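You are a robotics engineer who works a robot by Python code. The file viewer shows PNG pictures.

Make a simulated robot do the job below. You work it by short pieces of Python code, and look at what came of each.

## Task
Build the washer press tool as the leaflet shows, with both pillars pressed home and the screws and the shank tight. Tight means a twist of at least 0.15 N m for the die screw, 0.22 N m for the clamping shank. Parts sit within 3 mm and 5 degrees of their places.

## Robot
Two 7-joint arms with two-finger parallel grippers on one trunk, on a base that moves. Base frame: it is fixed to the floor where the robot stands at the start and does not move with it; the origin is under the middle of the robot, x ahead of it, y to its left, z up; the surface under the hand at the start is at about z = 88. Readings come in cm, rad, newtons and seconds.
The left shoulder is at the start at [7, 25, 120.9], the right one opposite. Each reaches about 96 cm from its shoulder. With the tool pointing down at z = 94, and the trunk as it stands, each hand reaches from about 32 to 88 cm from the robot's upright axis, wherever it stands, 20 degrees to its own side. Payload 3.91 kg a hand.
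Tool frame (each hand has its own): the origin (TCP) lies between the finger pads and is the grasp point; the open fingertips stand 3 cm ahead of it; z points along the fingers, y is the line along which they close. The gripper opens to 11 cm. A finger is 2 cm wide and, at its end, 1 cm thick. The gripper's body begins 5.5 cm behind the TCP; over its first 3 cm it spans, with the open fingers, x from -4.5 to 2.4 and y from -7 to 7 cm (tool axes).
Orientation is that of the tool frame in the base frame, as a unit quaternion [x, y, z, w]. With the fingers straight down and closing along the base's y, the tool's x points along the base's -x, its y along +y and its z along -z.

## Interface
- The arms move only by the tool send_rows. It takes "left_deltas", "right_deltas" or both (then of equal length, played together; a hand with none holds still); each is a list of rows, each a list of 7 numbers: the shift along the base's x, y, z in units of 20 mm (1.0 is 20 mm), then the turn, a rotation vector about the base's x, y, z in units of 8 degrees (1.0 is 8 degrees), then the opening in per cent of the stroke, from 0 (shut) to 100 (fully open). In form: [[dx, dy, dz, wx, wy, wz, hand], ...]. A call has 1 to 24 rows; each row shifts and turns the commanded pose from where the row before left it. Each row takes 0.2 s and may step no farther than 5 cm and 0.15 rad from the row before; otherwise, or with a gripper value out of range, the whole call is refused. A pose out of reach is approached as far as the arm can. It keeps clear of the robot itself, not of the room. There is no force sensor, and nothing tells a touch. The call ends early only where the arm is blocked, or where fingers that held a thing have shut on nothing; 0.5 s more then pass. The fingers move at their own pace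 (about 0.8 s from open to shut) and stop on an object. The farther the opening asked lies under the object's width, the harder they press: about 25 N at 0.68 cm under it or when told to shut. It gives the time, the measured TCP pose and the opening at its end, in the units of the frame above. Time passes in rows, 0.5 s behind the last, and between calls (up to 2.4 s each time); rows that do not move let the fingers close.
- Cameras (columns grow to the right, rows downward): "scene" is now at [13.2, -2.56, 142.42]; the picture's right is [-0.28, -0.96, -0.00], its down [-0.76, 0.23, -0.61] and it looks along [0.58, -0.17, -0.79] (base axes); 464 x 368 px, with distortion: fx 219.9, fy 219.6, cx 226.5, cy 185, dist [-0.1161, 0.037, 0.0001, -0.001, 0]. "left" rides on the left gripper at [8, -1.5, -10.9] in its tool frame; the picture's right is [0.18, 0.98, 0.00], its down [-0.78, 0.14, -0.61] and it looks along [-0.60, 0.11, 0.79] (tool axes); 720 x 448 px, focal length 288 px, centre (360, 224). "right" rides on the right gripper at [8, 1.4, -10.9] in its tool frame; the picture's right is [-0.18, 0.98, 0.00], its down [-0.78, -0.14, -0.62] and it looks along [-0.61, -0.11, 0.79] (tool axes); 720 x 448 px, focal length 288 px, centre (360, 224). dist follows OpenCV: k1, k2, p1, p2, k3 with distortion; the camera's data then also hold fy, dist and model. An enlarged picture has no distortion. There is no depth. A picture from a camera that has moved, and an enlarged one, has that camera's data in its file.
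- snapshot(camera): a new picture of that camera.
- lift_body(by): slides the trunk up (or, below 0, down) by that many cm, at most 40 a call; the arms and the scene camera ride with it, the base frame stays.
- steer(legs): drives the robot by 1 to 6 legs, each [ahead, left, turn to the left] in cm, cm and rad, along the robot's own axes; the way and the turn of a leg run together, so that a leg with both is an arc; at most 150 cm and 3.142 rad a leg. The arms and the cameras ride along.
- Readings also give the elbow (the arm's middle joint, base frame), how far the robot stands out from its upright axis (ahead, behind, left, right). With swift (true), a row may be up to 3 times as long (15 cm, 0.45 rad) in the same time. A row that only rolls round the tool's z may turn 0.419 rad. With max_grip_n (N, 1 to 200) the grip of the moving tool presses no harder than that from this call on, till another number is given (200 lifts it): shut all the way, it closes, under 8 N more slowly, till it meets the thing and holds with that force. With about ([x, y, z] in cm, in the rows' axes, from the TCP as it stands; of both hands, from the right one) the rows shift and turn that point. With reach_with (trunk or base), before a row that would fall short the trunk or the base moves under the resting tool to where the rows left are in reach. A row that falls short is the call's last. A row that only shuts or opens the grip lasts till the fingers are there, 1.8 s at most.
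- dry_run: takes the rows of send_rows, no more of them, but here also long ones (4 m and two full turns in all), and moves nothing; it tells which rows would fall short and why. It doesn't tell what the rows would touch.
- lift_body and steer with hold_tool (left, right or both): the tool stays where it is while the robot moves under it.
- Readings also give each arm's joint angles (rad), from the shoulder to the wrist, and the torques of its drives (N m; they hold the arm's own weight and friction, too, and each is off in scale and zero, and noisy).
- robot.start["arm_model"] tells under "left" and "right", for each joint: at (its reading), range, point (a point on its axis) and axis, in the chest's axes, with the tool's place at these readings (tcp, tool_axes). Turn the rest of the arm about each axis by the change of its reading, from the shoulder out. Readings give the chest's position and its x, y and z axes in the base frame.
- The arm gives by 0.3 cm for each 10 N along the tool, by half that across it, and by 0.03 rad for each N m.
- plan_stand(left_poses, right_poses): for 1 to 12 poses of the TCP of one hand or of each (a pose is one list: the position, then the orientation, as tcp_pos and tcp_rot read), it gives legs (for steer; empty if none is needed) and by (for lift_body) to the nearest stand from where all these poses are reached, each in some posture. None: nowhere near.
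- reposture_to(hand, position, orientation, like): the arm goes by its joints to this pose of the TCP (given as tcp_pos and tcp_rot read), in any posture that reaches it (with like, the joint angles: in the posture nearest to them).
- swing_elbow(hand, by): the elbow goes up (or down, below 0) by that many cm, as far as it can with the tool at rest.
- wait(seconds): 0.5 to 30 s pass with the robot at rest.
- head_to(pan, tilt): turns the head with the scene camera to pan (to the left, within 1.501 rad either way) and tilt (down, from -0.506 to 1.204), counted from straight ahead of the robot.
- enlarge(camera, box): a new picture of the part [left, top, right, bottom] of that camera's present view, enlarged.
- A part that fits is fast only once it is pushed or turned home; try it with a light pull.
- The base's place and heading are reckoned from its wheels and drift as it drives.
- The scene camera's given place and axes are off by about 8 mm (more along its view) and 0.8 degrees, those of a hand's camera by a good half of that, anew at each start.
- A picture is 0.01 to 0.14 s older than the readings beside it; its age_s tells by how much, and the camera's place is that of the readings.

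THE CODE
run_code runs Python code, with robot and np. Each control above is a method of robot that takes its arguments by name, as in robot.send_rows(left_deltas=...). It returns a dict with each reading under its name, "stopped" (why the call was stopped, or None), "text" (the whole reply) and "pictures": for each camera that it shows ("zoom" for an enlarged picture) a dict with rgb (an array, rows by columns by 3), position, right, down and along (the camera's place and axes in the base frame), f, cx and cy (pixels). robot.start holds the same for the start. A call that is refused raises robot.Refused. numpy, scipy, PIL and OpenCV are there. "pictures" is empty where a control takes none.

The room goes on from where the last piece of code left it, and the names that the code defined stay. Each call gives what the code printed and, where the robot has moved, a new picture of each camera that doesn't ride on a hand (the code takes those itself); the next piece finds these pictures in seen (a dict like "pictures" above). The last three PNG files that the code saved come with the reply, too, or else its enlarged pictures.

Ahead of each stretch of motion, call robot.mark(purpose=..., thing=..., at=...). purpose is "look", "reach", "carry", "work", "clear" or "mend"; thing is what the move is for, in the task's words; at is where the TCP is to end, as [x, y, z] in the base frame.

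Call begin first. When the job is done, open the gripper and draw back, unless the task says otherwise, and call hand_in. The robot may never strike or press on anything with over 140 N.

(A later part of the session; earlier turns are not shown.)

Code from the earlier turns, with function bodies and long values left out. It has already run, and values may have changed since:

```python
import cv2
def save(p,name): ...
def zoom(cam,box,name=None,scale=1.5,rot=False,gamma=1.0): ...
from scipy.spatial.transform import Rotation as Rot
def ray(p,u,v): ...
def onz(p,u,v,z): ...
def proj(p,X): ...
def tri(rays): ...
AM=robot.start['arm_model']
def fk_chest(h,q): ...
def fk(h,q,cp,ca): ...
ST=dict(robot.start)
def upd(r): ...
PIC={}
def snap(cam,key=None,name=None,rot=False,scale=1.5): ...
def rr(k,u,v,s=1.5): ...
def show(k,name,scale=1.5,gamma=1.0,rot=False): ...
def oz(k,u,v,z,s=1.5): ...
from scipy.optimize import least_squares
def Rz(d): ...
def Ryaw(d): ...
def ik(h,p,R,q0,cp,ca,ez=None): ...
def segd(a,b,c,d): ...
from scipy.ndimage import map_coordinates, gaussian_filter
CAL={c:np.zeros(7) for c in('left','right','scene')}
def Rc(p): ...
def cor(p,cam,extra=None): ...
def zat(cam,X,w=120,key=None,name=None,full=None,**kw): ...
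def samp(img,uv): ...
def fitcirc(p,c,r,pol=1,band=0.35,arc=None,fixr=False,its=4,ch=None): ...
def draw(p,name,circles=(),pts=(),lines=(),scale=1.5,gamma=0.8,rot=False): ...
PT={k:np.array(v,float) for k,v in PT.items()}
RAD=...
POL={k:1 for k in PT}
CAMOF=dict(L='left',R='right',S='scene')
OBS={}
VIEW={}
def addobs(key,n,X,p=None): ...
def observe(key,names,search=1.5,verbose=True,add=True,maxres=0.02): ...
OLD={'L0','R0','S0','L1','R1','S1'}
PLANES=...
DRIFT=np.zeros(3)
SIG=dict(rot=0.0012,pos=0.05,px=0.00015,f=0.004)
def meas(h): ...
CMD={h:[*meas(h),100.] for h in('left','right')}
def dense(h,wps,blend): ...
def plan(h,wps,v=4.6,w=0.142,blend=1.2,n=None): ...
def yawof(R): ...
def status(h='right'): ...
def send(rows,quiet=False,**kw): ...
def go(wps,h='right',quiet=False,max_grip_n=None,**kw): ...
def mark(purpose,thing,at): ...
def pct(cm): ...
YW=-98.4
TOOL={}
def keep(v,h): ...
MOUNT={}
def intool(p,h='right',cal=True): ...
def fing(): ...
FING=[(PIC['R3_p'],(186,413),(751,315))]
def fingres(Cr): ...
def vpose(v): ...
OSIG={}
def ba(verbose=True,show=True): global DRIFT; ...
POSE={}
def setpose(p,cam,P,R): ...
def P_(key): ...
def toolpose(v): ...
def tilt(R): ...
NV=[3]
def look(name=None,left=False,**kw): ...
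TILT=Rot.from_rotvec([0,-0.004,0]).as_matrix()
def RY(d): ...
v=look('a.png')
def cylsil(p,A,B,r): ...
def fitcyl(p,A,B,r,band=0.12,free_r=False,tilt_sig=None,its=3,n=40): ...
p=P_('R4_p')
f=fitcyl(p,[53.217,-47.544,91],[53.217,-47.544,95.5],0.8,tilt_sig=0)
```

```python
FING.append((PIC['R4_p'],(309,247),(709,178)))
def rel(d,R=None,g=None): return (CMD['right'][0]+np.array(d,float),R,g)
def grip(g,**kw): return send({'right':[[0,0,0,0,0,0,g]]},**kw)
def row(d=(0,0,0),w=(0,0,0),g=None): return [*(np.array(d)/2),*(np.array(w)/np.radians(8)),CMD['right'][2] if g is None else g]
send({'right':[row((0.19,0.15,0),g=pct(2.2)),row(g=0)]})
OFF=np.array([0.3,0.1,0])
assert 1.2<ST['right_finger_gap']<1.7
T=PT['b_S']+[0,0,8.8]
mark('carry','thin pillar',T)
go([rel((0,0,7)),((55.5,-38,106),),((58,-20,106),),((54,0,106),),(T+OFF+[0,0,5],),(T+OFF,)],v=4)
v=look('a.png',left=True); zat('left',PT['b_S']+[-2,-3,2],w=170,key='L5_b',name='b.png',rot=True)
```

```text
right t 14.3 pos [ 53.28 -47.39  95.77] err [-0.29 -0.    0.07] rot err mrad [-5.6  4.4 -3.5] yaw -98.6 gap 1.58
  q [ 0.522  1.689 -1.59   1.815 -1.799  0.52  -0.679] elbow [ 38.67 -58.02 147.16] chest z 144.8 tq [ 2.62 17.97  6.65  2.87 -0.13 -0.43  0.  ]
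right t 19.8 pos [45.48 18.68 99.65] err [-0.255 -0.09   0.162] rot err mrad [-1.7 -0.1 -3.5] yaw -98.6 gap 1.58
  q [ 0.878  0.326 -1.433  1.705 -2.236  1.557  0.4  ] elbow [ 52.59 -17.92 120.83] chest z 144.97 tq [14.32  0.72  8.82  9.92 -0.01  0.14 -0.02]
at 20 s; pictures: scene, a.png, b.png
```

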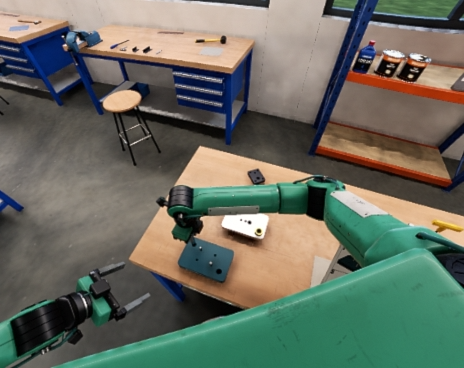

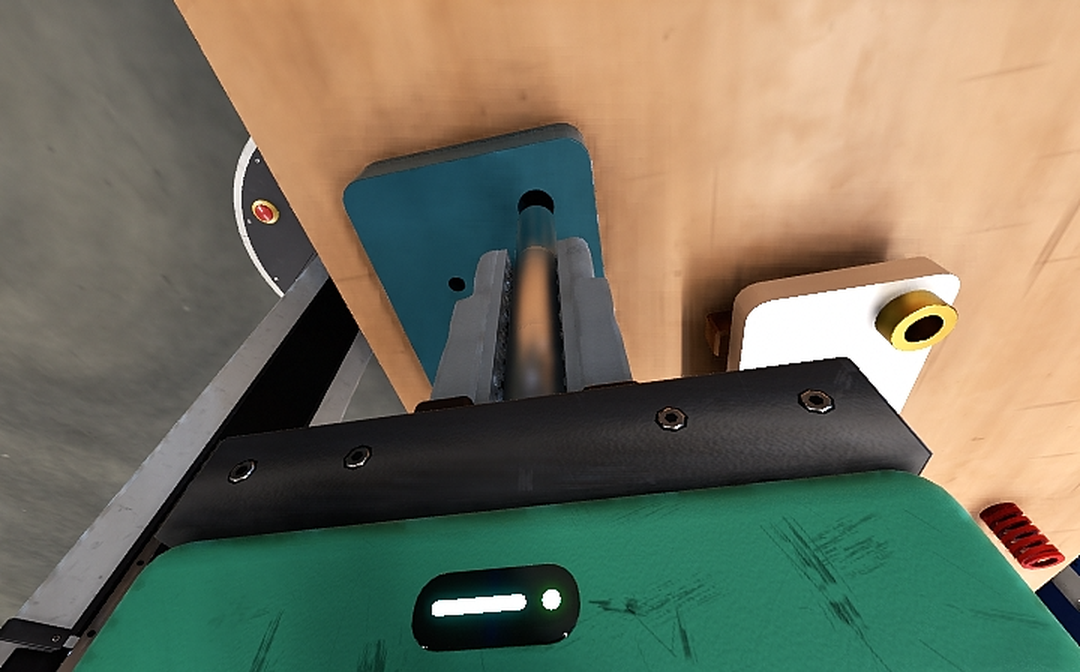

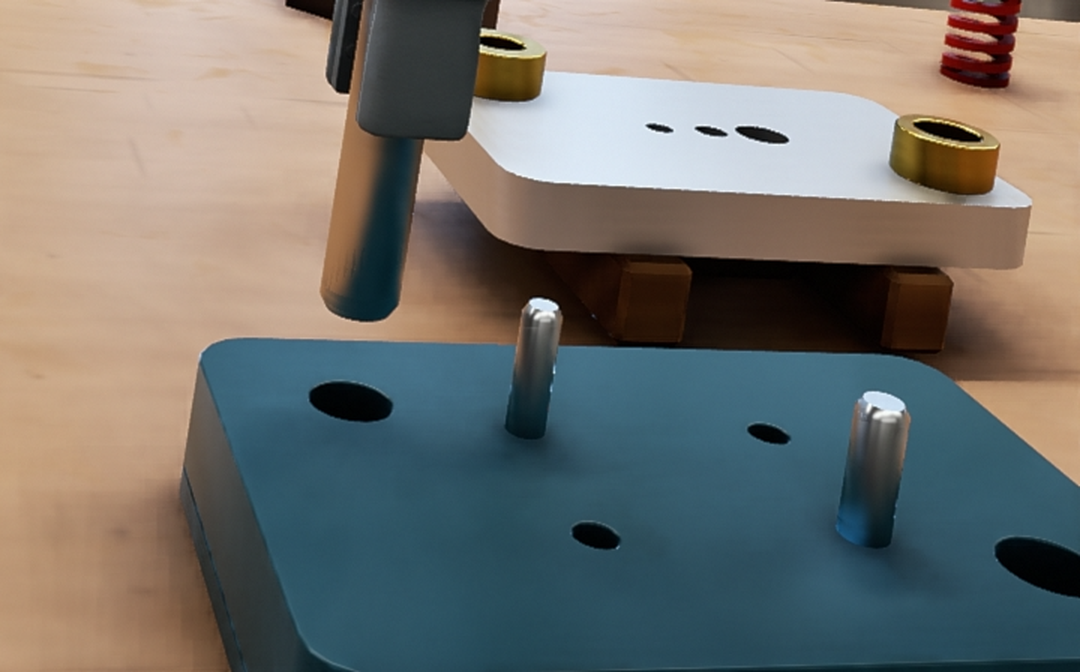

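```python
LT=np.array([[47.2,-24.9,113.8],[41.7,-66.8,113.9]])
def clr():
    pts=fk('right',ST['right_joint angles'],ST['chest position'],ST['chest axes'])[2]
    return round(segd(pts[1],pts[3],*LT),1),round(segd(pts[3],pts[5],*LT),1)
print(clr())
mark('carry','thin pillar (elbow clear of the leaflet)',T)
r=upd(robot.swing_elbow(hand='right',by=16)); status(); print(clr())
v=look(left=True); n=NV[0]
zat('left',PT['b_S']+[-3,-5,1.5],w=180,key=f'L{n}_b'); observe(f'L{n}_b','b_',search=.5)
zat('left',PT['b_S']+[0,0,2.8],key=f'L{n}_p',name='b.png',rot=True)
zat('right',PT['b_S']+[-2.5,-1,0],w=130,key=f'R{n}_b',name='a.png'); observe(f'R{n}_b',['b_sB'],search=.5)
zat('right',PT['t_bS'],key=f'R{n}_t'); observe(f'R{n}_t',['t_bS'],search=.5)
zat('right',PT['b_S']+[0,0,5.5],w=180,key=f'R{n}_p',name='c.png');
```

```text
(np.float64(11.5), np.float64(11.5))
right t 21.4 pos [45.38 18.79 99.57] err [-0.355  0.02   0.082] rot err mrad [-1.7 -0.1 -3.5] yaw -98.6 gap 1.58
  q [ 1.356  0.255 -2.021  1.709 -1.881  1.117  0.641] elbow [ 58.75 -11.49 135.36] chest z 144.83 tq [15.95  1.78  9.69  5.3  -0.21  0.25 -0.08]
(np.float64(26.8), np.float64(28.2))
L6_b b_S [45.306 18.564 90.688] r 0.835 res 0.013 n 72 
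L6_b b_B [37.676  7.581 90.688] r 0.989 res 0.012 n 72 
L6_b b_sA [42.993 10.139 90.688] r 0.421 res 0.014 n 72 
L6_b b_sB [39.992 16.005 90.687] r 0.432 res 0.011 n 72 
R6_b b_sB [40.119 16.123 90.687] r 0.439 res 0.009 n 72 
R6_t t_bS [61.978  7.399 93.321] r 0.880 res 0.006 n 72
at 21 s; pictures: scene, b.png, a.png, c.png
```

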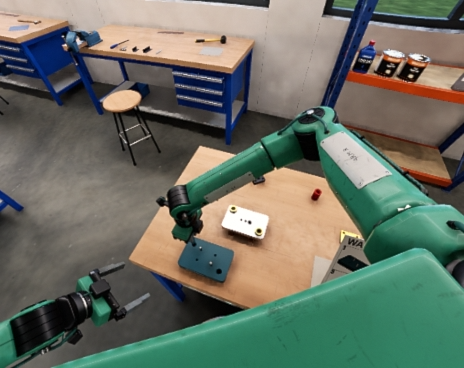

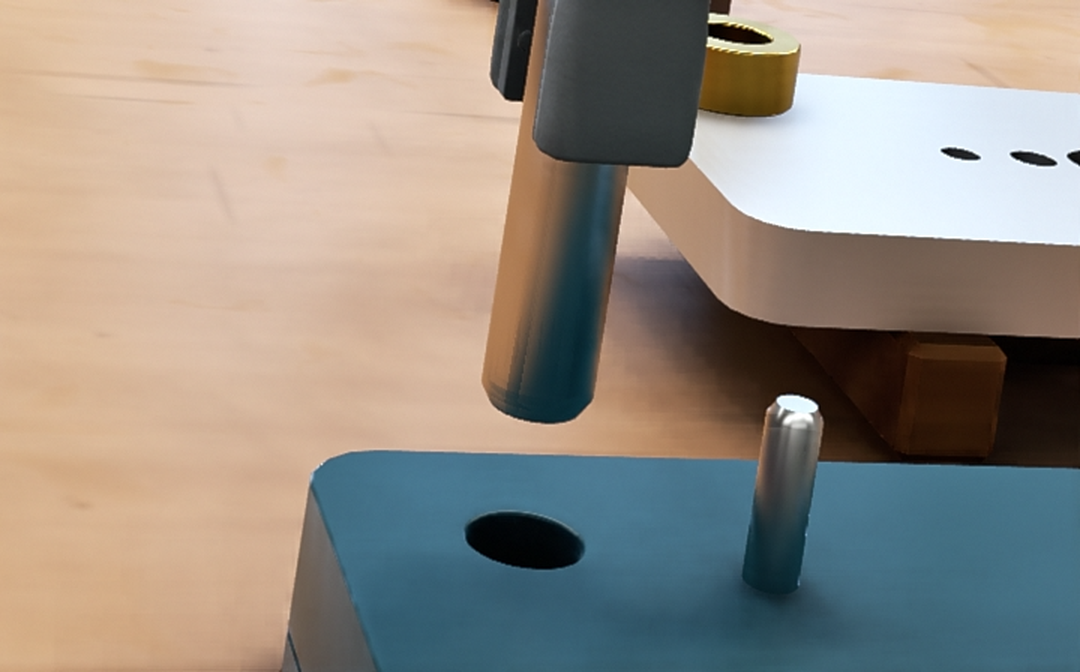

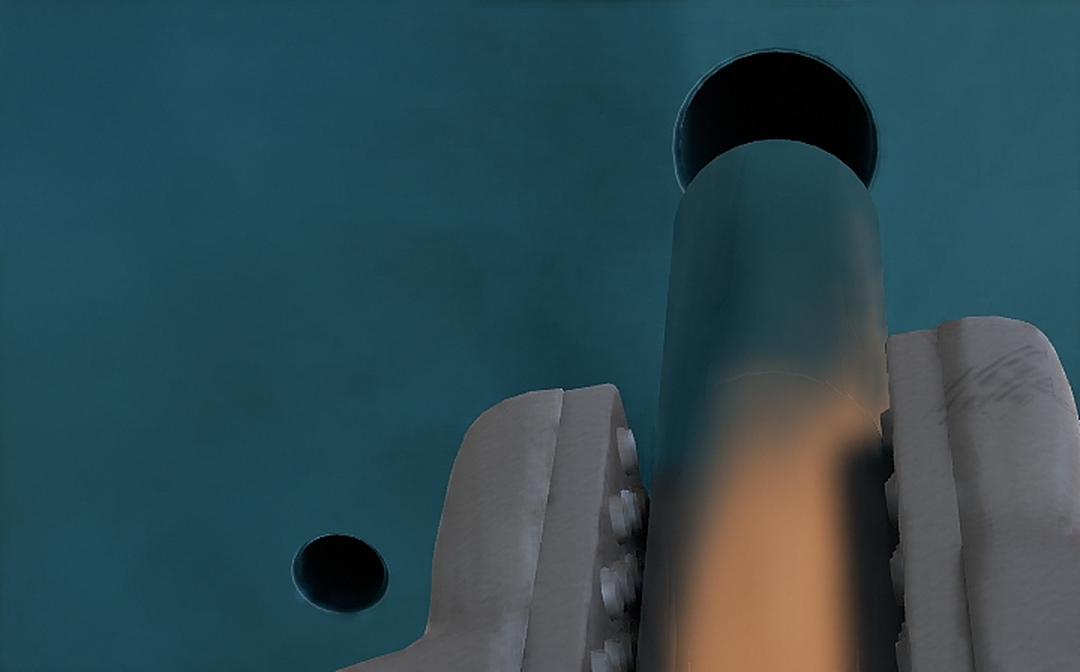

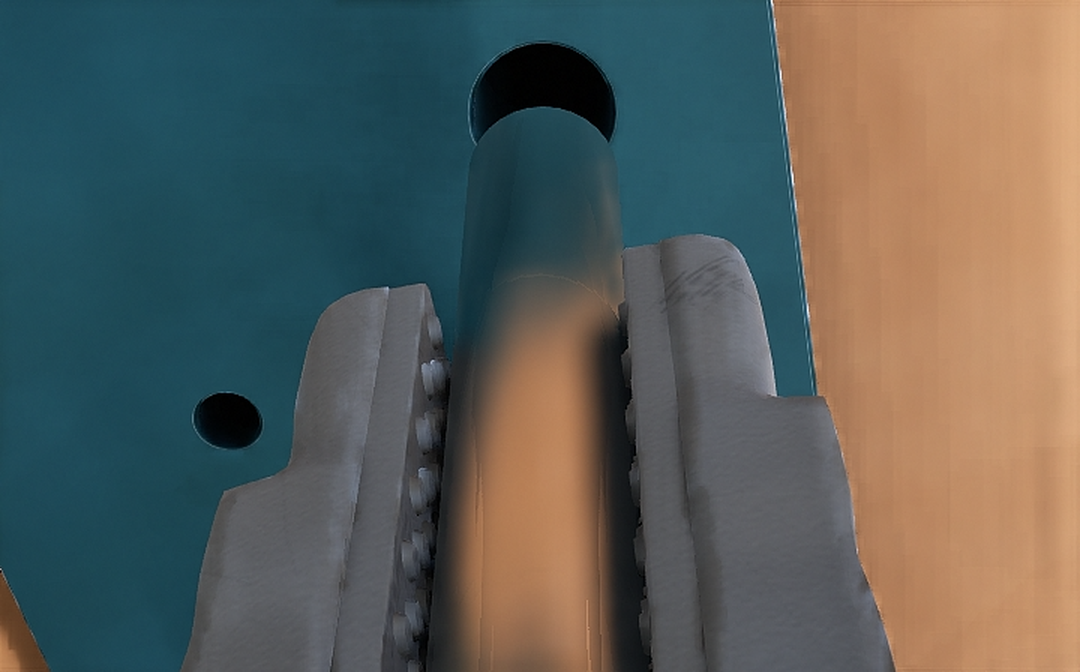

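```python
def locate(v):
    POSE.pop(v,None); p=P_(v); P0=p['position']; R0=Rc(p); ns=[n for w,n in OBS if w==v]; X=np.array([PT[n] for n in ns]); U=np.array([OBS[(v,n)] for n in ns]); fs=1+CAL[CAMOF[v[0]]][6]
    sg=np.hypot(0.00008,np.array([OSIG.get(n,0.006) for n in ns])/np.linalg.norm(X-P0,axis=1))[:,None]
    def f(e):
        c=(X-P0-e[3:])@(Rot.from_rotvec(e[:3]).as_matrix()@R0); return np.r_[((c[:,:2]/c[:,2:]*fs-U)/sg).ravel(),e[:3]/SIG['rot'],e[3:]/SIG['pos']]
    s=least_squares(f,np.zeros(6),x_scale=[.001]*3+[.05]*3); POSE[v]=(P0+s.x[3:],Rot.from_rotvec(s.x[:3]).as_matrix()@R0)
    print('locate',v,len(ns),'pts, maxres %.1f'%abs(s.fun[:-6]).max(),'mrad',(s.x[:3]*1e3).round(1),'cm',s.x[3:])
def obsarc(key,n,arc,guess=None,band=.2,fixr=False):
    p=P_(key); f=fitcirc(p,PT[n] if guess is None else guess,RAD[n],POL[n],band=band,arc=arc,fixr=fixr); addobs(key,n,f['c'],p); print(key,n,f['c'],'r %.3f res %.3f'%(f['r'],f['res'])); return f
def cyl2(views,xy,r,zref,free_r=True,tsig=0.02,band=.2):
    rays=[]
    for key,z0,z1 in views:
        p=P_(key); f=fitcyl(p,[*xy[:2],z0],[*xy[:2],z1],r,tilt_sig=0,band=band); D=f['P']-p['position']; rays.append((p['position'],D/np.linalg.norm(D,axis=1)[:,None])); print('  ',key,f['A'],'res %.4f'%f['res'])
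    def g(x):
        a=np.array([x[0],x[1],zref]); d=np.array([x[2],x[3],1]); out=[]
        for o,D in rays:
            N=np.cross(D,d); N/=np.linalg.norm(N,axis=1)[:,None]; out.append(abs(N@(a-o))-(x[4] if free_r else r))
        return np.r_[np.concatenate(out),x[2:4]/tsig*.005]
    s=least_squares(g,[*xy[:2],0,0,r],loss='soft_l1',f_scale=.005); print('axis at z',round(zref,2),s.x[:2],'tilt mrad',(s.x[2:4]*1e3).round(1),'r %.3f'%s.x[4],'res %.4f'%np.median(abs(s.fun))); return s.x
obsarc('R6_b','b_S',(-10,175))
ba(('b_','t_'))
print(toolpose('R6')[0],tilt(toolpose('R6')[1]))
x=cyl2([('R6_p',93,95.8),('L6_p',93,95.6)],PT['b_S'],.8,92.5); print('off',x[:2]-PT['b_S'][:2])
p=P_('L6_p'); 
for z in(92.4,92.5,92.6): print(z,1.5*(np.array([720,448])-proj(p,[x[0]-.66*.89,x[1]+.66*.45,z])))
```

```text
R6_b b_S [45.421 18.662 90.688] r 0.863 res 0.006
rms 0.46 worst [(('R6', 'b_S'), [-0.7, -2.4]), (('R6', 'b_sB'), [1.0, 2.0]), (('R2', 'b_S'), [-0.4, 1.3])]
left mrad [-0.21   7.668 -7.62 ] cm [-0.108  0.099  0.873] f 0.0003 | sd [0.82  0.831 0.741] [0.062 0.091 0.08 ]
right mrad [-4.288  2.802  5.263] cm [0.068 0.222 0.289] f 0.0009 | sd [0.761 0.864 0.813] [0.027 0.054 0.094]
view noise rms mrad 0.41 cm 0.028
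b_B [37.781  7.586 90.692] [0.042 0.053 0.082]
b_S [45.407 18.638 90.693] [0.046 0.06  0.082]
b_sA [43.104 10.174 90.694] [0.042 0.055 0.082]
b_sB [40.088 16.06  90.689] [0.045 0.058 0.081]
t_bB [54.385 -3.738 93.312] [0.037 0.048 0.083]
t_bS [62.018  7.322 93.311] [0.042 0.055 0.083]
t_hb [57.953  0.105 91.934] [0.038 0.05  0.082]
t_hc [58.191  1.789 91.935] [0.039 0.051 0.082]
t_hs [58.429  3.475 91.934] [0.04  0.052 0.082]
[45.425 18.708 99.666] [ 2.9 -1.8]
   R6_p [45.46  18.813 93.   ] res 0.0022
   L6_p [45.538 18.733 93.   ] res 0.0018
axis at z 92.5 [45.458 18.775] tilt mrad [-7.9  2.4] r 0.798 res 0.0031
off [0.051 0.136]
92.4 [529.064 439.003]
92.5 [530.148 431.86 ]
92.6 [531.232 424.717]
at 21 s; pictures: none, as the robot has not moved
```

```python
mark('carry','thin pillar',PT['b_S']+[0,0,7.2])
send({'right':[row((-0.03,-0.13,-1.0),(0.001,0.004,0)),row((0,0,-0.75))]})
v=look(left=True); n=NV[0]
zat('left',PT['b_S']+[-3,-5,1.5],w=180,key=f'L{n}_b'); observe(f'L{n}_b',['b_B','b_sA','b_sB'],search=.5,verbose=False); locate(f'L{n}')
zat('left',PT['b_S']+[0,0,1.8],key=f'L{n}_p',name='b.png',rot=True)
zat('right',PT['b_S']+[-2.5,-1,0],w=130,key=f'R{n}_b',name='a.png'); observe(f'R{n}_b',['b_sB'],search=.5,verbose=False)
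zat('right',PT['t_bS'],key=f'R{n}_t'); observe(f'R{n}_t',['t_bS'],search=.5,verbose=False); locate(v)
print(toolpose(v)[0],tilt(toolpose(v)[1]))
x=cyl2([(f'R{n}_b',91.3,94),(f'L{n}_p',91.3,93.8)],PT['b_S'],.8,90.9); print('off',x[:2]-PT['b_S'][:2])
```

```text
right t 22.2 pos [45.52 18.53 97.91] err [-0.185 -0.11   0.172] rot err mrad [-2.7 -4.1 -3.5] yaw -98.6 gap 1.58
  q [ 1.326  0.248 -2.033  1.679 -1.902  1.1    0.634] elbow [ 58.44 -11.21 134.48] chest z 144.83 tq [16.44  0.93  9.31  5.42 -0.23  0.16  0.05]
locate L7 3 pts, maxres 0.6 mrad [-0.  -0.1  0.5] cm [-0.013  0.085  0.048]
locate R7 2 pts, maxres 0.6 mrad [0.4 1.2 1. ] cm [-0.066  0.022 -0.037]
[45.413 18.548 97.848] [ 2.7 -1.7]
   R7_b [45.447 18.651 91.3  ] res 0.0018
   L7_p [45.562 18.587 91.3  ] res 0.0021
axis at z 90.9 [45.45 18.64] tilt mrad [-4.4  3.3] r 0.798 res 0.0021
off [0.043 0.002]
at 22 s; pictures: scene, b.png, a.png
```

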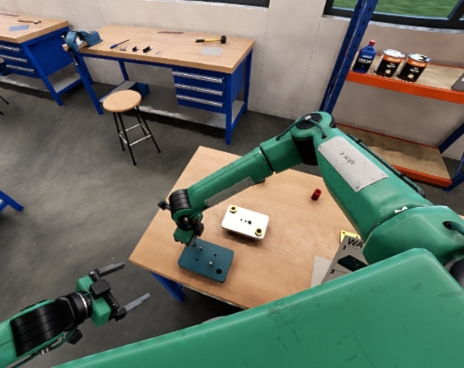

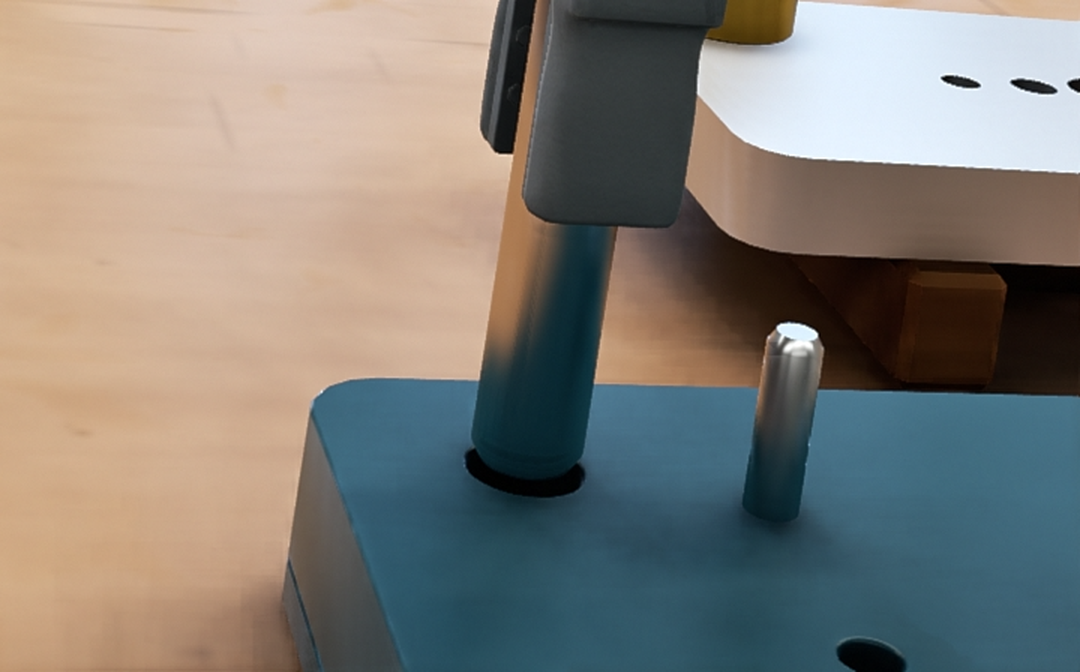

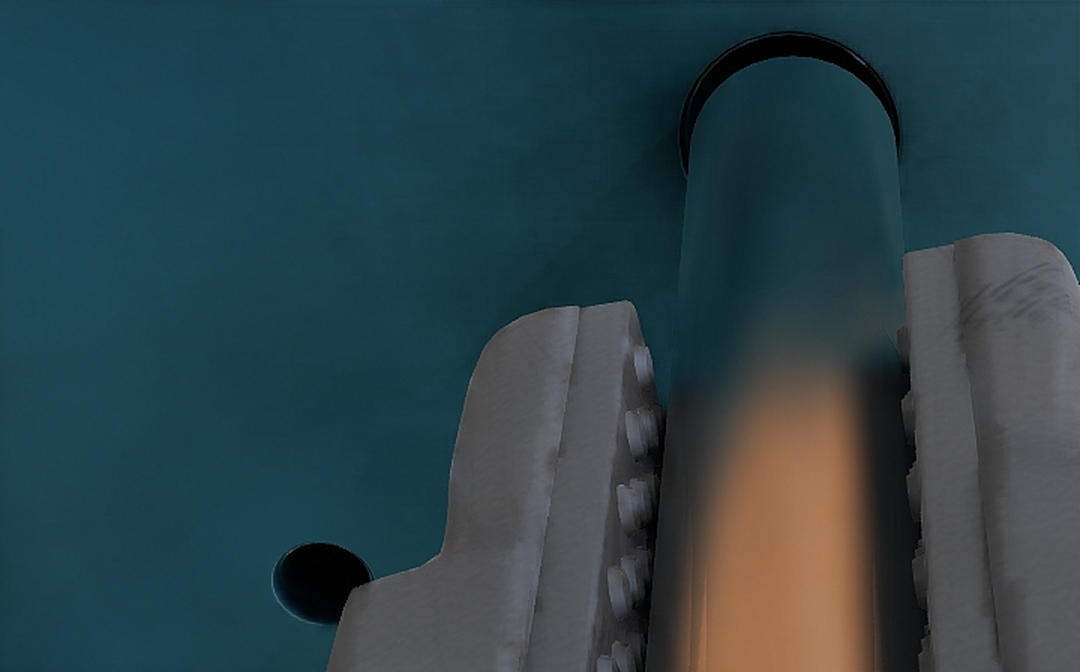

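```python
TQ0=[None]
def tare(): TQ0[0]=np.array(ST['right_joint torques'])
def force():
    p,R,pts,axs=fk('right',ST['right_joint angles'],ST['chest position'],ST['chest axes'])
    J=np.cross(axs,(p-pts)/100); d=np.array(ST['right_joint torques'])-TQ0[0]; w=1/np.array([.8,.8,.5,.5,.3,.3,.2])
    F=-np.linalg.lstsq(J*w[:,None],d*w,rcond=None)[0]; print('  force on tool N',F.round(1),'dtq7 %.2f'%d[6]); return F
def down(dz,step=0.4,d=(0,0),quiet=False):
    n=max(1,int(np.ceil(abs(dz)/step))); rows=[row((0,0,-dz/n)) for i in range(n)]; rows[0][0]+=d[0]/2; rows[0][1]+=d[1]/2
    send({'right':rows},quiet=quiet); return force()
tare(); mark('work','thin pillar',PT['b_S']+[0,0,4.7])
down(2.3,d=(-0.04,0))
v=look(left=True); n=NV[0]
zat('left',PT['b_S']+[0,0,1.8],key=f'L{n}_p',name='b.png',rot=True)
print(toolpose(v)[0])
```

```text
right t 23.7 pos [45.36 18.53 95.65] err [-0.305 -0.11   0.212] rot err mrad [-2.7 -4.1 -3.5] yaw -98.6 gap 1.58
  q [ 1.29   0.237 -2.046  1.637 -1.927  1.075  0.621] elbow [ 58.12 -10.92 132.85] chest z 144.84 tq [15.    0.56  8.12  5.25 -0.13  0.05  0.02]
  force on tool N [ 0.6 -0.3  3.7] dtq7 -0.03
[45.406 18.534 95.686]
at 24 s; pictures: scene, b.png
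```

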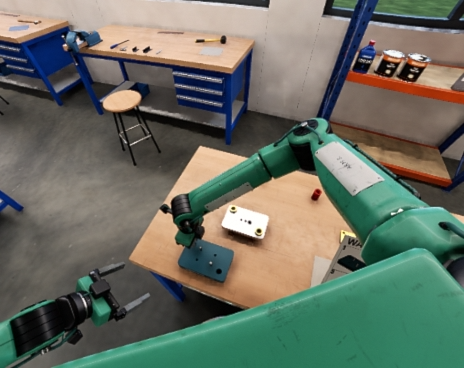

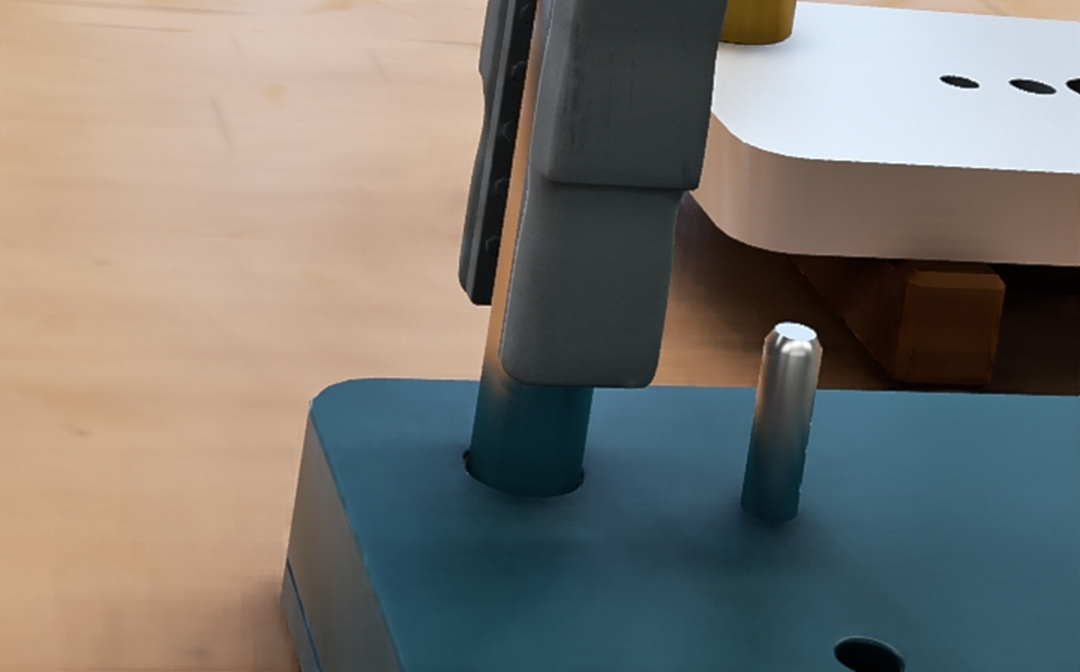

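```python
def track(a,b,box,rot=True,s=1.5,m=90):
    """box in displayed px; returns displayed-px shift (at scale s)"""
    A=PIC[a]['rgb'];B=PIC[b]['rgb']; dc=np.array([PIC[b]['cx']-PIC[a]['cx'],PIC[b]['cy']-PIC[a]['cy']])
    if rot: A=A[::-1,::-1];B=B[::-1,::-1]; dc=-dc
    l,t,r,bt=[int(x/s) for x in box]; T=np.ascontiguousarray(A[t:bt,l:r]).astype(np.float32); l0,t0=max(l-m,0),max(t-m,0)
    M=cv2.matchTemplate(np.ascontiguousarray(B[t0:bt+m,l0:r+m]).astype(np.float32),T,cv2.TM_CCOEFF_NORMED); y,x=np.unravel_index(M.argmax(),M.shape)
    def sp(a,b,c): return 0.5*(a-c)/(a-2*b+c)
    dx=sp(*M[y,x-1:x+2]) if 0<x<M.shape[1]-1 else 0; dy=sp(*M[y-1:y+2,x]) if 0<y<M.shape[0]-1 else 0
    return (np.array([x+dx+l0-l,y+dy+t0-t])-dc)*s
def chk(k):
    zat('left',PT['b_S']+[0,0,1.8],key=k,name='b.png',rot=True)
    d=track('L8_p',k,(480,300,690,410))-track('L8_p',k,(730,310,860,540)); print('  finger moved down cm',(d/[68,63]).round(3))
for dz in(0.6,0.6):
    down(dz,0.25); chk('Lx_p')
```

```text
right t 24.5 pos [45.42 18.64 95.61] err [-0.245  0.     0.772] rot err mrad [-4.  -2.6 -3.5] yaw -98.6 gap 1.58
  q [ 1.286  0.236 -2.044  1.63  -1.923  1.073  0.616] elbow [ 58.15 -11.27 133.15] chest z 145.0 tq [11.5   1.81  4.91  3.76  0.11 -0.01 -0.15]
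  force on tool N [-0.1 -0.1 13.5] dtq7 -0.20
  finger moved down cm [-0.029  0.117]
right t 25.4 pos [45.42 18.59 95.35] err [-0.245 -0.05   1.112] rot err mrad [ 3.1 -1.7 -0.6] yaw -98.4 gap 1.58
  q [ 1.281  0.236 -2.044  1.625 -1.929  1.066  0.613] elbow [ 58.05 -11.26 132.7 ] chest z 144.96 tq [ 9.44  0.89  2.69  2.49 -0.19 -0.06 -0.09]
  force on tool N [-0.7 -2.  21.6] dtq7 -0.14
  finger moved down cm [-0.103  0.357]
at 25 s; pictures: scene, b.png
```

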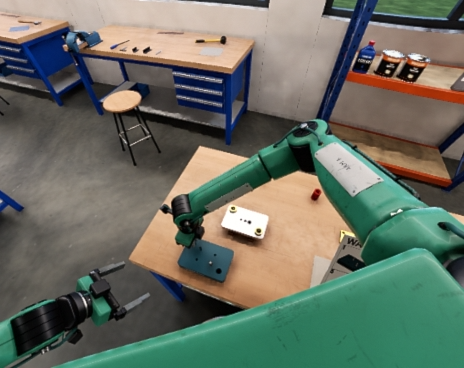

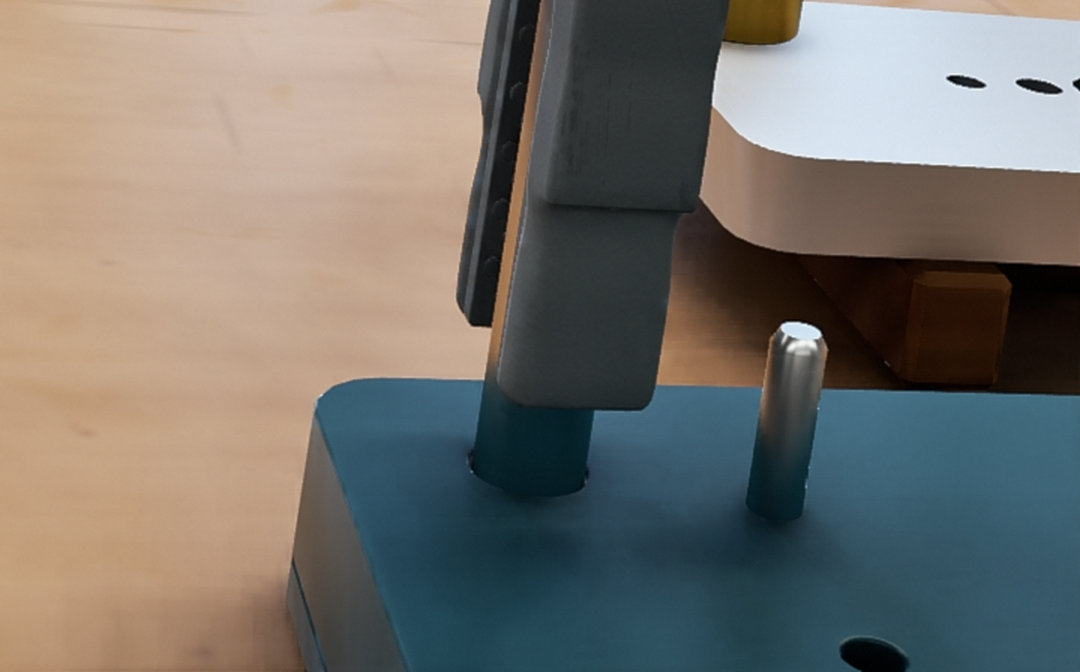

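```python
down(0.6,0.25); chk('Lx_p')
zat('right',PT['b_S']+[0,0,3.5],w=200,key='Rx_p',name='a.png');
```

```text
right t 26.3 pos [45.46 18.56 94.9 ] err [-0.205 -0.08   1.262] rot err mrad [ 0.1 -4.3 -3.5] yaw -98.6 gap 1.58
  q [ 1.274  0.23  -2.046  1.611 -1.93   1.063  0.609] elbow [ 57.44 -10.94 132.7 ] chest z 144.99 tq [ 7.53  1.57  1.85  1.69 -0.58 -1.07 -0.08]
  force on tool N [-1.1 -5.7 29. ] dtq7 -0.13
  finger moved down cm [-0.208  0.867]
at 26 s; pictures: scene, b.png, a.png
```

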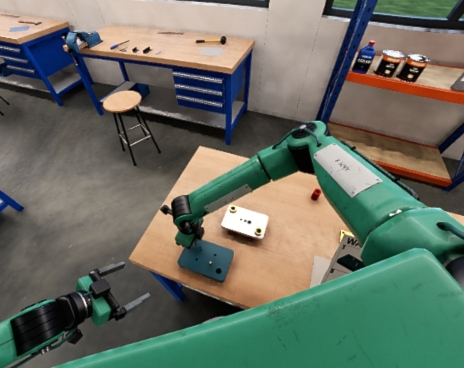

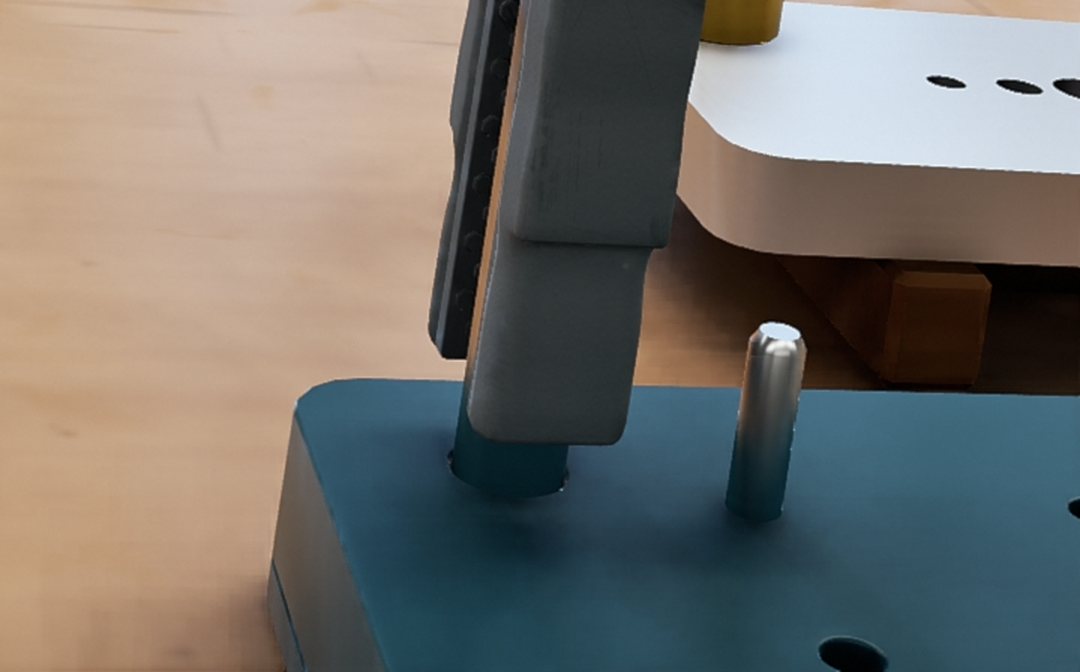

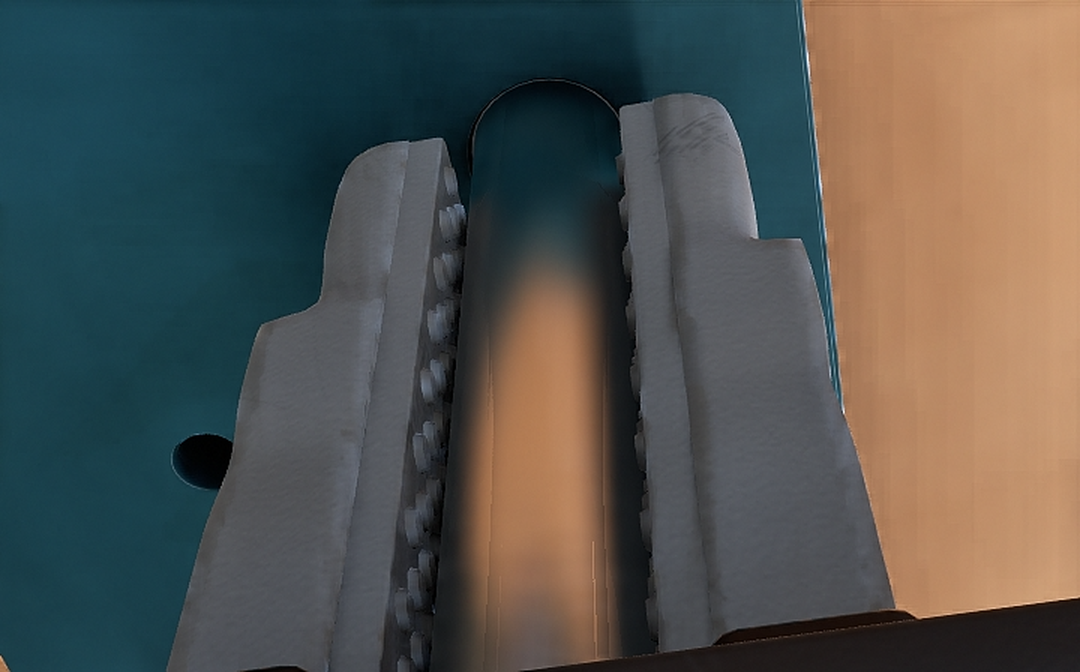

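```python
down(0.6,0.25); chk('Lx_p')
if ST['right_tcp_pos'][2]>94.4:
    down(0.6,0.25); chk('Lx_p')
```

```text
right t 27.0 pos [45.46 18.56 94.9 ] err [-0.205 -0.08   1.862] rot err mrad [ 0.1 -4.3 -3.5] yaw -98.6 gap 1.58
  q [ 1.272  0.229 -2.044  1.606 -1.929  1.063  0.604] elbow [ 57.44 -10.94 132.7 ] chest z 145.01 tq [ 3.92  0.99 -0.81 -1.   -0.59 -1.   -0.08]
  force on tool N [-2.7 -8.3 40.8] dtq7 -0.13
  finger moved down cm [-0.223  0.882]
right t 28.0 pos [45.46 18.6  94.89] err [-0.205 -0.04   2.452] rot err mrad [10.1 -3.6 -1.9] yaw -98.5 gap 1.57
  q [ 1.269  0.23  -2.042  1.604 -1.932  1.059  0.602] elbow [ 57.76 -10.8  132.42] chest z 144.95 tq [-2.12  3.24 -3.55 -0.14 -0.77 -3.42 -0.55]
  force on tool N [  0.3 -13.3  55.3] dtq7 -0.60
  finger moved down cm [-0.263  0.872]
at 28 s; pictures: scene, b.png
```

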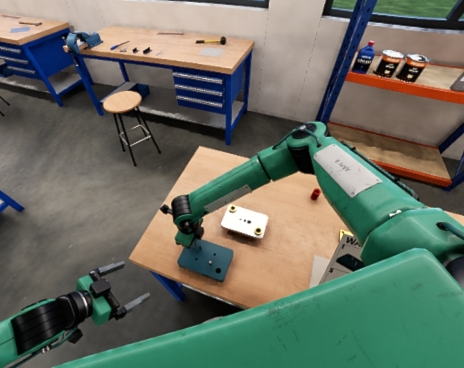

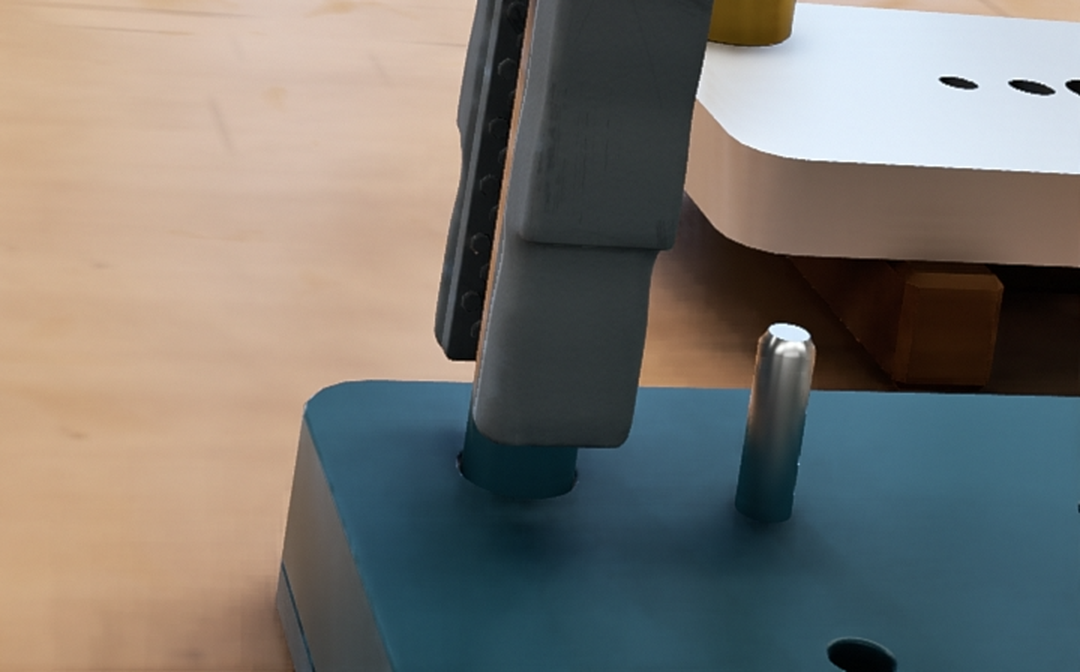

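```python
down(-2.75,0.5); chk('Lx_p')
```

```text
right t 29.5 pos [45.47 18.6  94.92] err [-0.195 -0.04  -0.268] rot err mrad [ 5.9 -1.9 -3.5] yaw -98.6 gap 1.57
  q [ 1.286  0.234 -2.056  1.632 -1.934  1.054  0.625] elbow [ 57.75 -11.1  132.96] chest z 144.73 tq [19.63  2.8  10.21  7.76  0.82  1.61  0.01]
  force on tool N [  1.    9.3 -14.4] dtq7 -0.04
  finger moved down cm [-0.251  0.828]
at 30 s; pictures: scene, b.png
```

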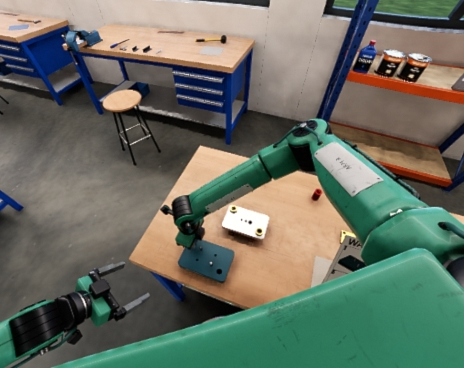

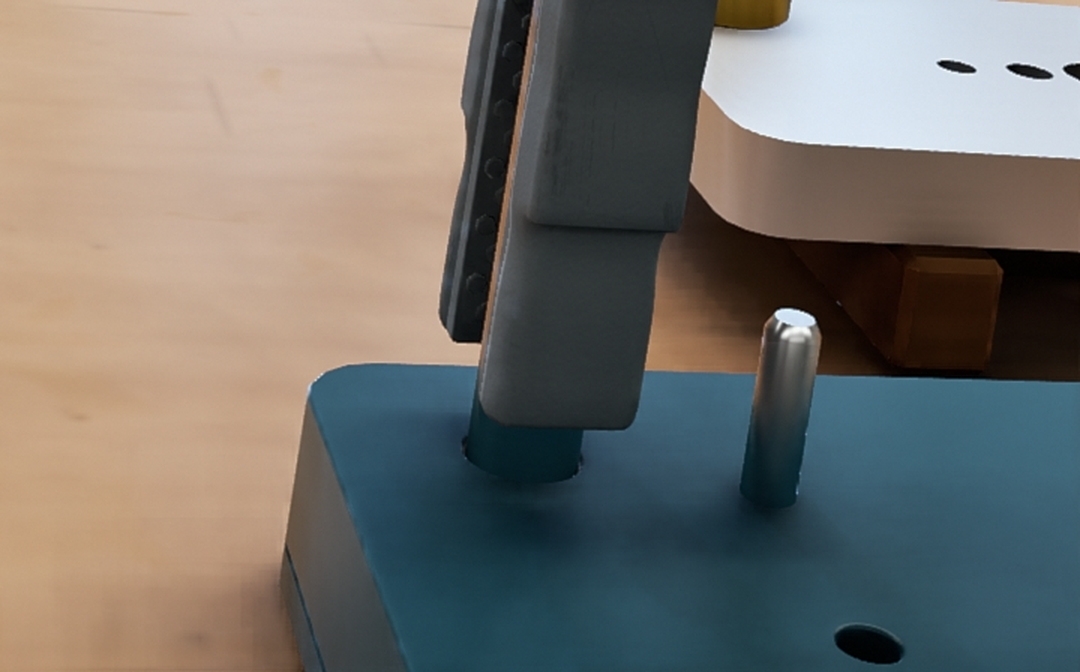

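```python
rngR=np.array(AM['right']['range']); mid=rngR.mean(1); half=(rngR[:,1]-rngR[:,0])/2
def simarm(q,rows,k=0.0,qr=None,sub=4,out=False):
    q=np.array(q,float); cp,ca=ST['chest position'],ST['chest axes']; P,R,_,_=fk('right',q,cp,ca); log=[]
    for r in rows:
        for s in range(sub):
            P=P+np.array(r[:3])*2/sub; R=Rot.from_rotvec(np.array(r[3:6])*np.radians(8)/sub).as_matrix()@R
            for it in range(2):
                p,Rr,pts,axs=fk('right',q,cp,ca); J=np.r_[np.cross(axs,(p-pts)/100).T,axs.T]; e=np.r_[(P-p)/100,Rot.from_matrix(R@Rr.T).as_rotvec()]
                Ji=np.linalg.pinv(J); q=q+Ji@e
                if it==0: q=q+(np.eye(7)-Ji@J)@(k/sub*((mid if qr is None else qr)-q))
        pts=fk('right',q,cp,ca)[2]; log.append([*pts[3],segd(pts[1],pts[3],*LT),segd(pts[3],pts[5],*LT)])
    return q,np.array(log)
sv=CMD['right']; CMD['right']=[np.array([53.57,-47.39,95.7]),sv[1],0]
rows0=plan('right',[rel((0,0,7)),((55.5,-38,106),),((58,-20,106),),((54,0,106),),(T+OFF+[0,0,5],),(T+OFF,)],v=4); CMD['right']=sv
for k in(0,0.01,0.03,0.1):
  for qr in(None,np.array(AM['right']['at'])):
    q,lg=simarm([0.522,1.689,-1.59,1.815,-1.799,0.52,-0.679],rows0,k,qr); print(k,q,lg[-1,:3],lg[:,3:].min(0))
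print('real [0.878 0.326 -1.433 1.705 -2.236 1.557 0.4]')
```

```text
0 [ 0.857  0.315 -1.398  1.696 -2.245  1.581  0.379] [ 52.39  -17.021 119.817] [11.14   9.192]
0 [ 0.857  0.315 -1.398  1.696 -2.245  1.581  0.379] [ 52.39  -17.021 119.817] [11.14   9.192]
0.01 [ 0.847  0.313 -1.384  1.696 -2.255  1.59   0.372] [ 52.147 -17.074 119.51 ] [10.775  9.193]
0.01 [ 0.784  0.299 -1.306  1.696 -2.31   1.64   0.329] [ 50.628 -17.314 117.738] [9.19  9.193]
0.03 [ 0.851  0.314 -1.39   1.696 -2.251  1.587  0.375] [ 52.241 -17.054 119.628] [9.814 9.196]
0.03 [ 0.676  0.264 -1.172  1.696 -2.415  1.722  0.245] [ 47.664 -17.418 114.846] [6.1 6.1]
0.1 [ 0.942  0.325 -1.503  1.696 -2.176  1.511  0.432] [ 54.166 -16.477 122.298] [10.684  9.203]
0.1 [ 0.511  0.174 -0.958  1.696 -2.611  1.839  0.081] [ 41.988 -16.659 110.8  ] [1.029 1.029]
real [0.878 0.326 -1.433 1.705 -2.236 1.557 0.4]
at 30 s; pictures: none, as the robot has not moved
```

```python
def safe(rows,lim=8.0):
    q,lg=simarm(ST['right_joint angles'],rows); q2,lg2=simarm(ST['right_joint angles'],rows,0.05); m=min(lg[:,3:].min(),lg2[:,3:].min())
    print('  rows',len(rows),'pred q',q,'elbow',lg[-1,:3].round(0),lg2[-1,:3].round(0),'min clearance %.1f'%m); return m>lim
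def travel(wps,pre=(),post=(),lim=8.0,max_grip_n=None,**kw):
    rows=plan('right',wps,**kw)
    if len(pre): rows=np.r_[np.array(pre),rows]
    if len(post): rows=np.r_[rows,np.array(post)]
    assert safe(rows,lim)
    return send({'right':rows},**({} if max_grip_n is None else dict(max_grip_n=max_grip_n)))
def release(gap,thing,d=(0,0,0)):
    mark('clear',thing,CMD['right'][0]+[0,0,8]); send({'right':[row(d,g=pct(gap))]+([row(g=pct(gap))] if np.any(d) else [])},quiet=True)
release(3.6,'thin pillar',d=(0,0,-0.3))
OFFR=np.array([0.31,0.12,0]); TILT=Rot.from_rotvec([0,-0.002,0]).as_matrix()
G=np.array([*PT['p_B'][:2],95.25]); mark('reach','thick pillar',G)
travel([((45.67,18.64,107.5),),((54,0,108),RY(YW)),((58.5,-22,108),),((56,-40,108),),(G+OFFR+[0,0,12.5],),(G+OFFR+[0,0,7],),(G+OFFR,None,pct(3.0))])
v=look('a.png',left=True); print(toolpose(v)[0],tilt(toolpose(v)[1]),clr())
```

```text
rows 24 pred q [ 1.748  1.934 -2.546  1.71  -1.798  0.781 -1.036] elbow [ 28. -61. 141.] [ 37. -58. 148.] min clearance 7.0
Traceback (most recent call last):
  File "code40", line 16, in <module>
    travel([((45.67,18.64,107.5),),((54,0,108),RY(YW)),((58.5,-22,108),),((56,-40,108),),(G+OFFR+[0,0,12.5],),(G+OFFR+[0,0,7],),(G+OFFR,None,pct(3.0))])
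    ~~~~~~^^^^^^^^^^^^^^^^^^^^^^^^^^^^^^^^^^^^^^^^^^^^^^^^^^^^^^^^^^^^^^^^^^^^^^^^^^^^^^^^^^^^^^^^^^^^^^^^^^^^^^^^^^^^^^^^^^^^^^^^^^^^^^^^^^^^^^^^^^^^^^
  File "code40", line 9, in travel
    assert safe(rows,lim)
           ~~~~^^^^^^^^^^
AssertionError
at 30 s; pictures: scene
```

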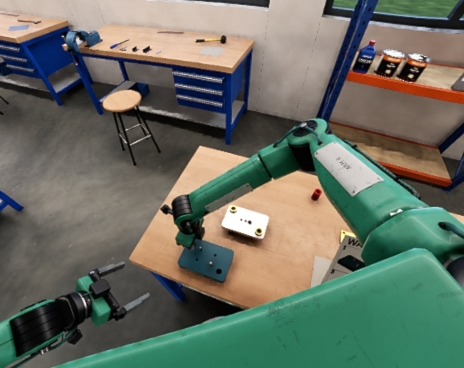

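```python
travel([((45.67,18.64,107.5),),((54,0,108),RY(YW)),((58.5,-22,108),),((56,-40,108),),(G+OFFR+[0,0,12.5],),(G+OFFR+[0,0,8.5],)])
v=look('a.png',left=True); print(toolpose(v)[0],tilt(toolpose(v)[1]),clr())
safe(plan('right',[(G+OFFR,)]))
n=NV[0]; zat('left',PT['b_S']+[-3,-5,1.5],w=180,key=f'L{n}_b'); observe(f'L{n}_b',['b_B','b_sA','b_sB'],search=.5); locate(f'L{n}')
zat('left',PT['b_S']+[0,0,5],w=150,key=f'L{n}_p',name='b.png',rot=True);
```

```text
rows 22 pred q [ 1.642  2.08  -2.214  1.86  -1.79   1.025 -1.086] elbow [ 22. -61. 143.] [ 32. -59. 154.] min clearance 12.6
right t 35.8 pos [ 52.59 -52.96 103.87] err [-0.187 -0.093  0.12 ] rot err mrad [-0.2 -0.8 -3.5] yaw -98.6 gap 3.56
  q [ 1.566  2.049 -2.185  1.866 -1.773  0.979 -1.061] elbow [ 22.98 -61.87 144.11] chest z 144.96 tq [-3.78  1.68  8.    3.93 -0.09  0.14 -0.05]
[ 52.592 -53.008 103.942] [ 0.8 -0.1] (np.float64(35.8), np.float64(12.5))
  rows 4 pred q [ 1.644  1.88  -2.507  1.715 -1.772  0.719 -1.   ] elbow [ 29. -61. 143.] [ 34. -60. 146.] min clearance 7.2
L9_b b_B [37.957  7.515 90.692] r 1.003 res 0.011 n 72 
L9_b b_sA [43.3   10.124 90.694] r 0.425 res 0.018 n 72 
L9_b b_sB [40.278 16.032 90.689] r 0.435 res 0.011 n 72 
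locate L9 3 pts, maxres 0.5 mrad [-0.1  0.2 -0.3] cm [-0.043 -0.052 -0.076]
at 36 s; pictures: scene, a.png, b.png
```

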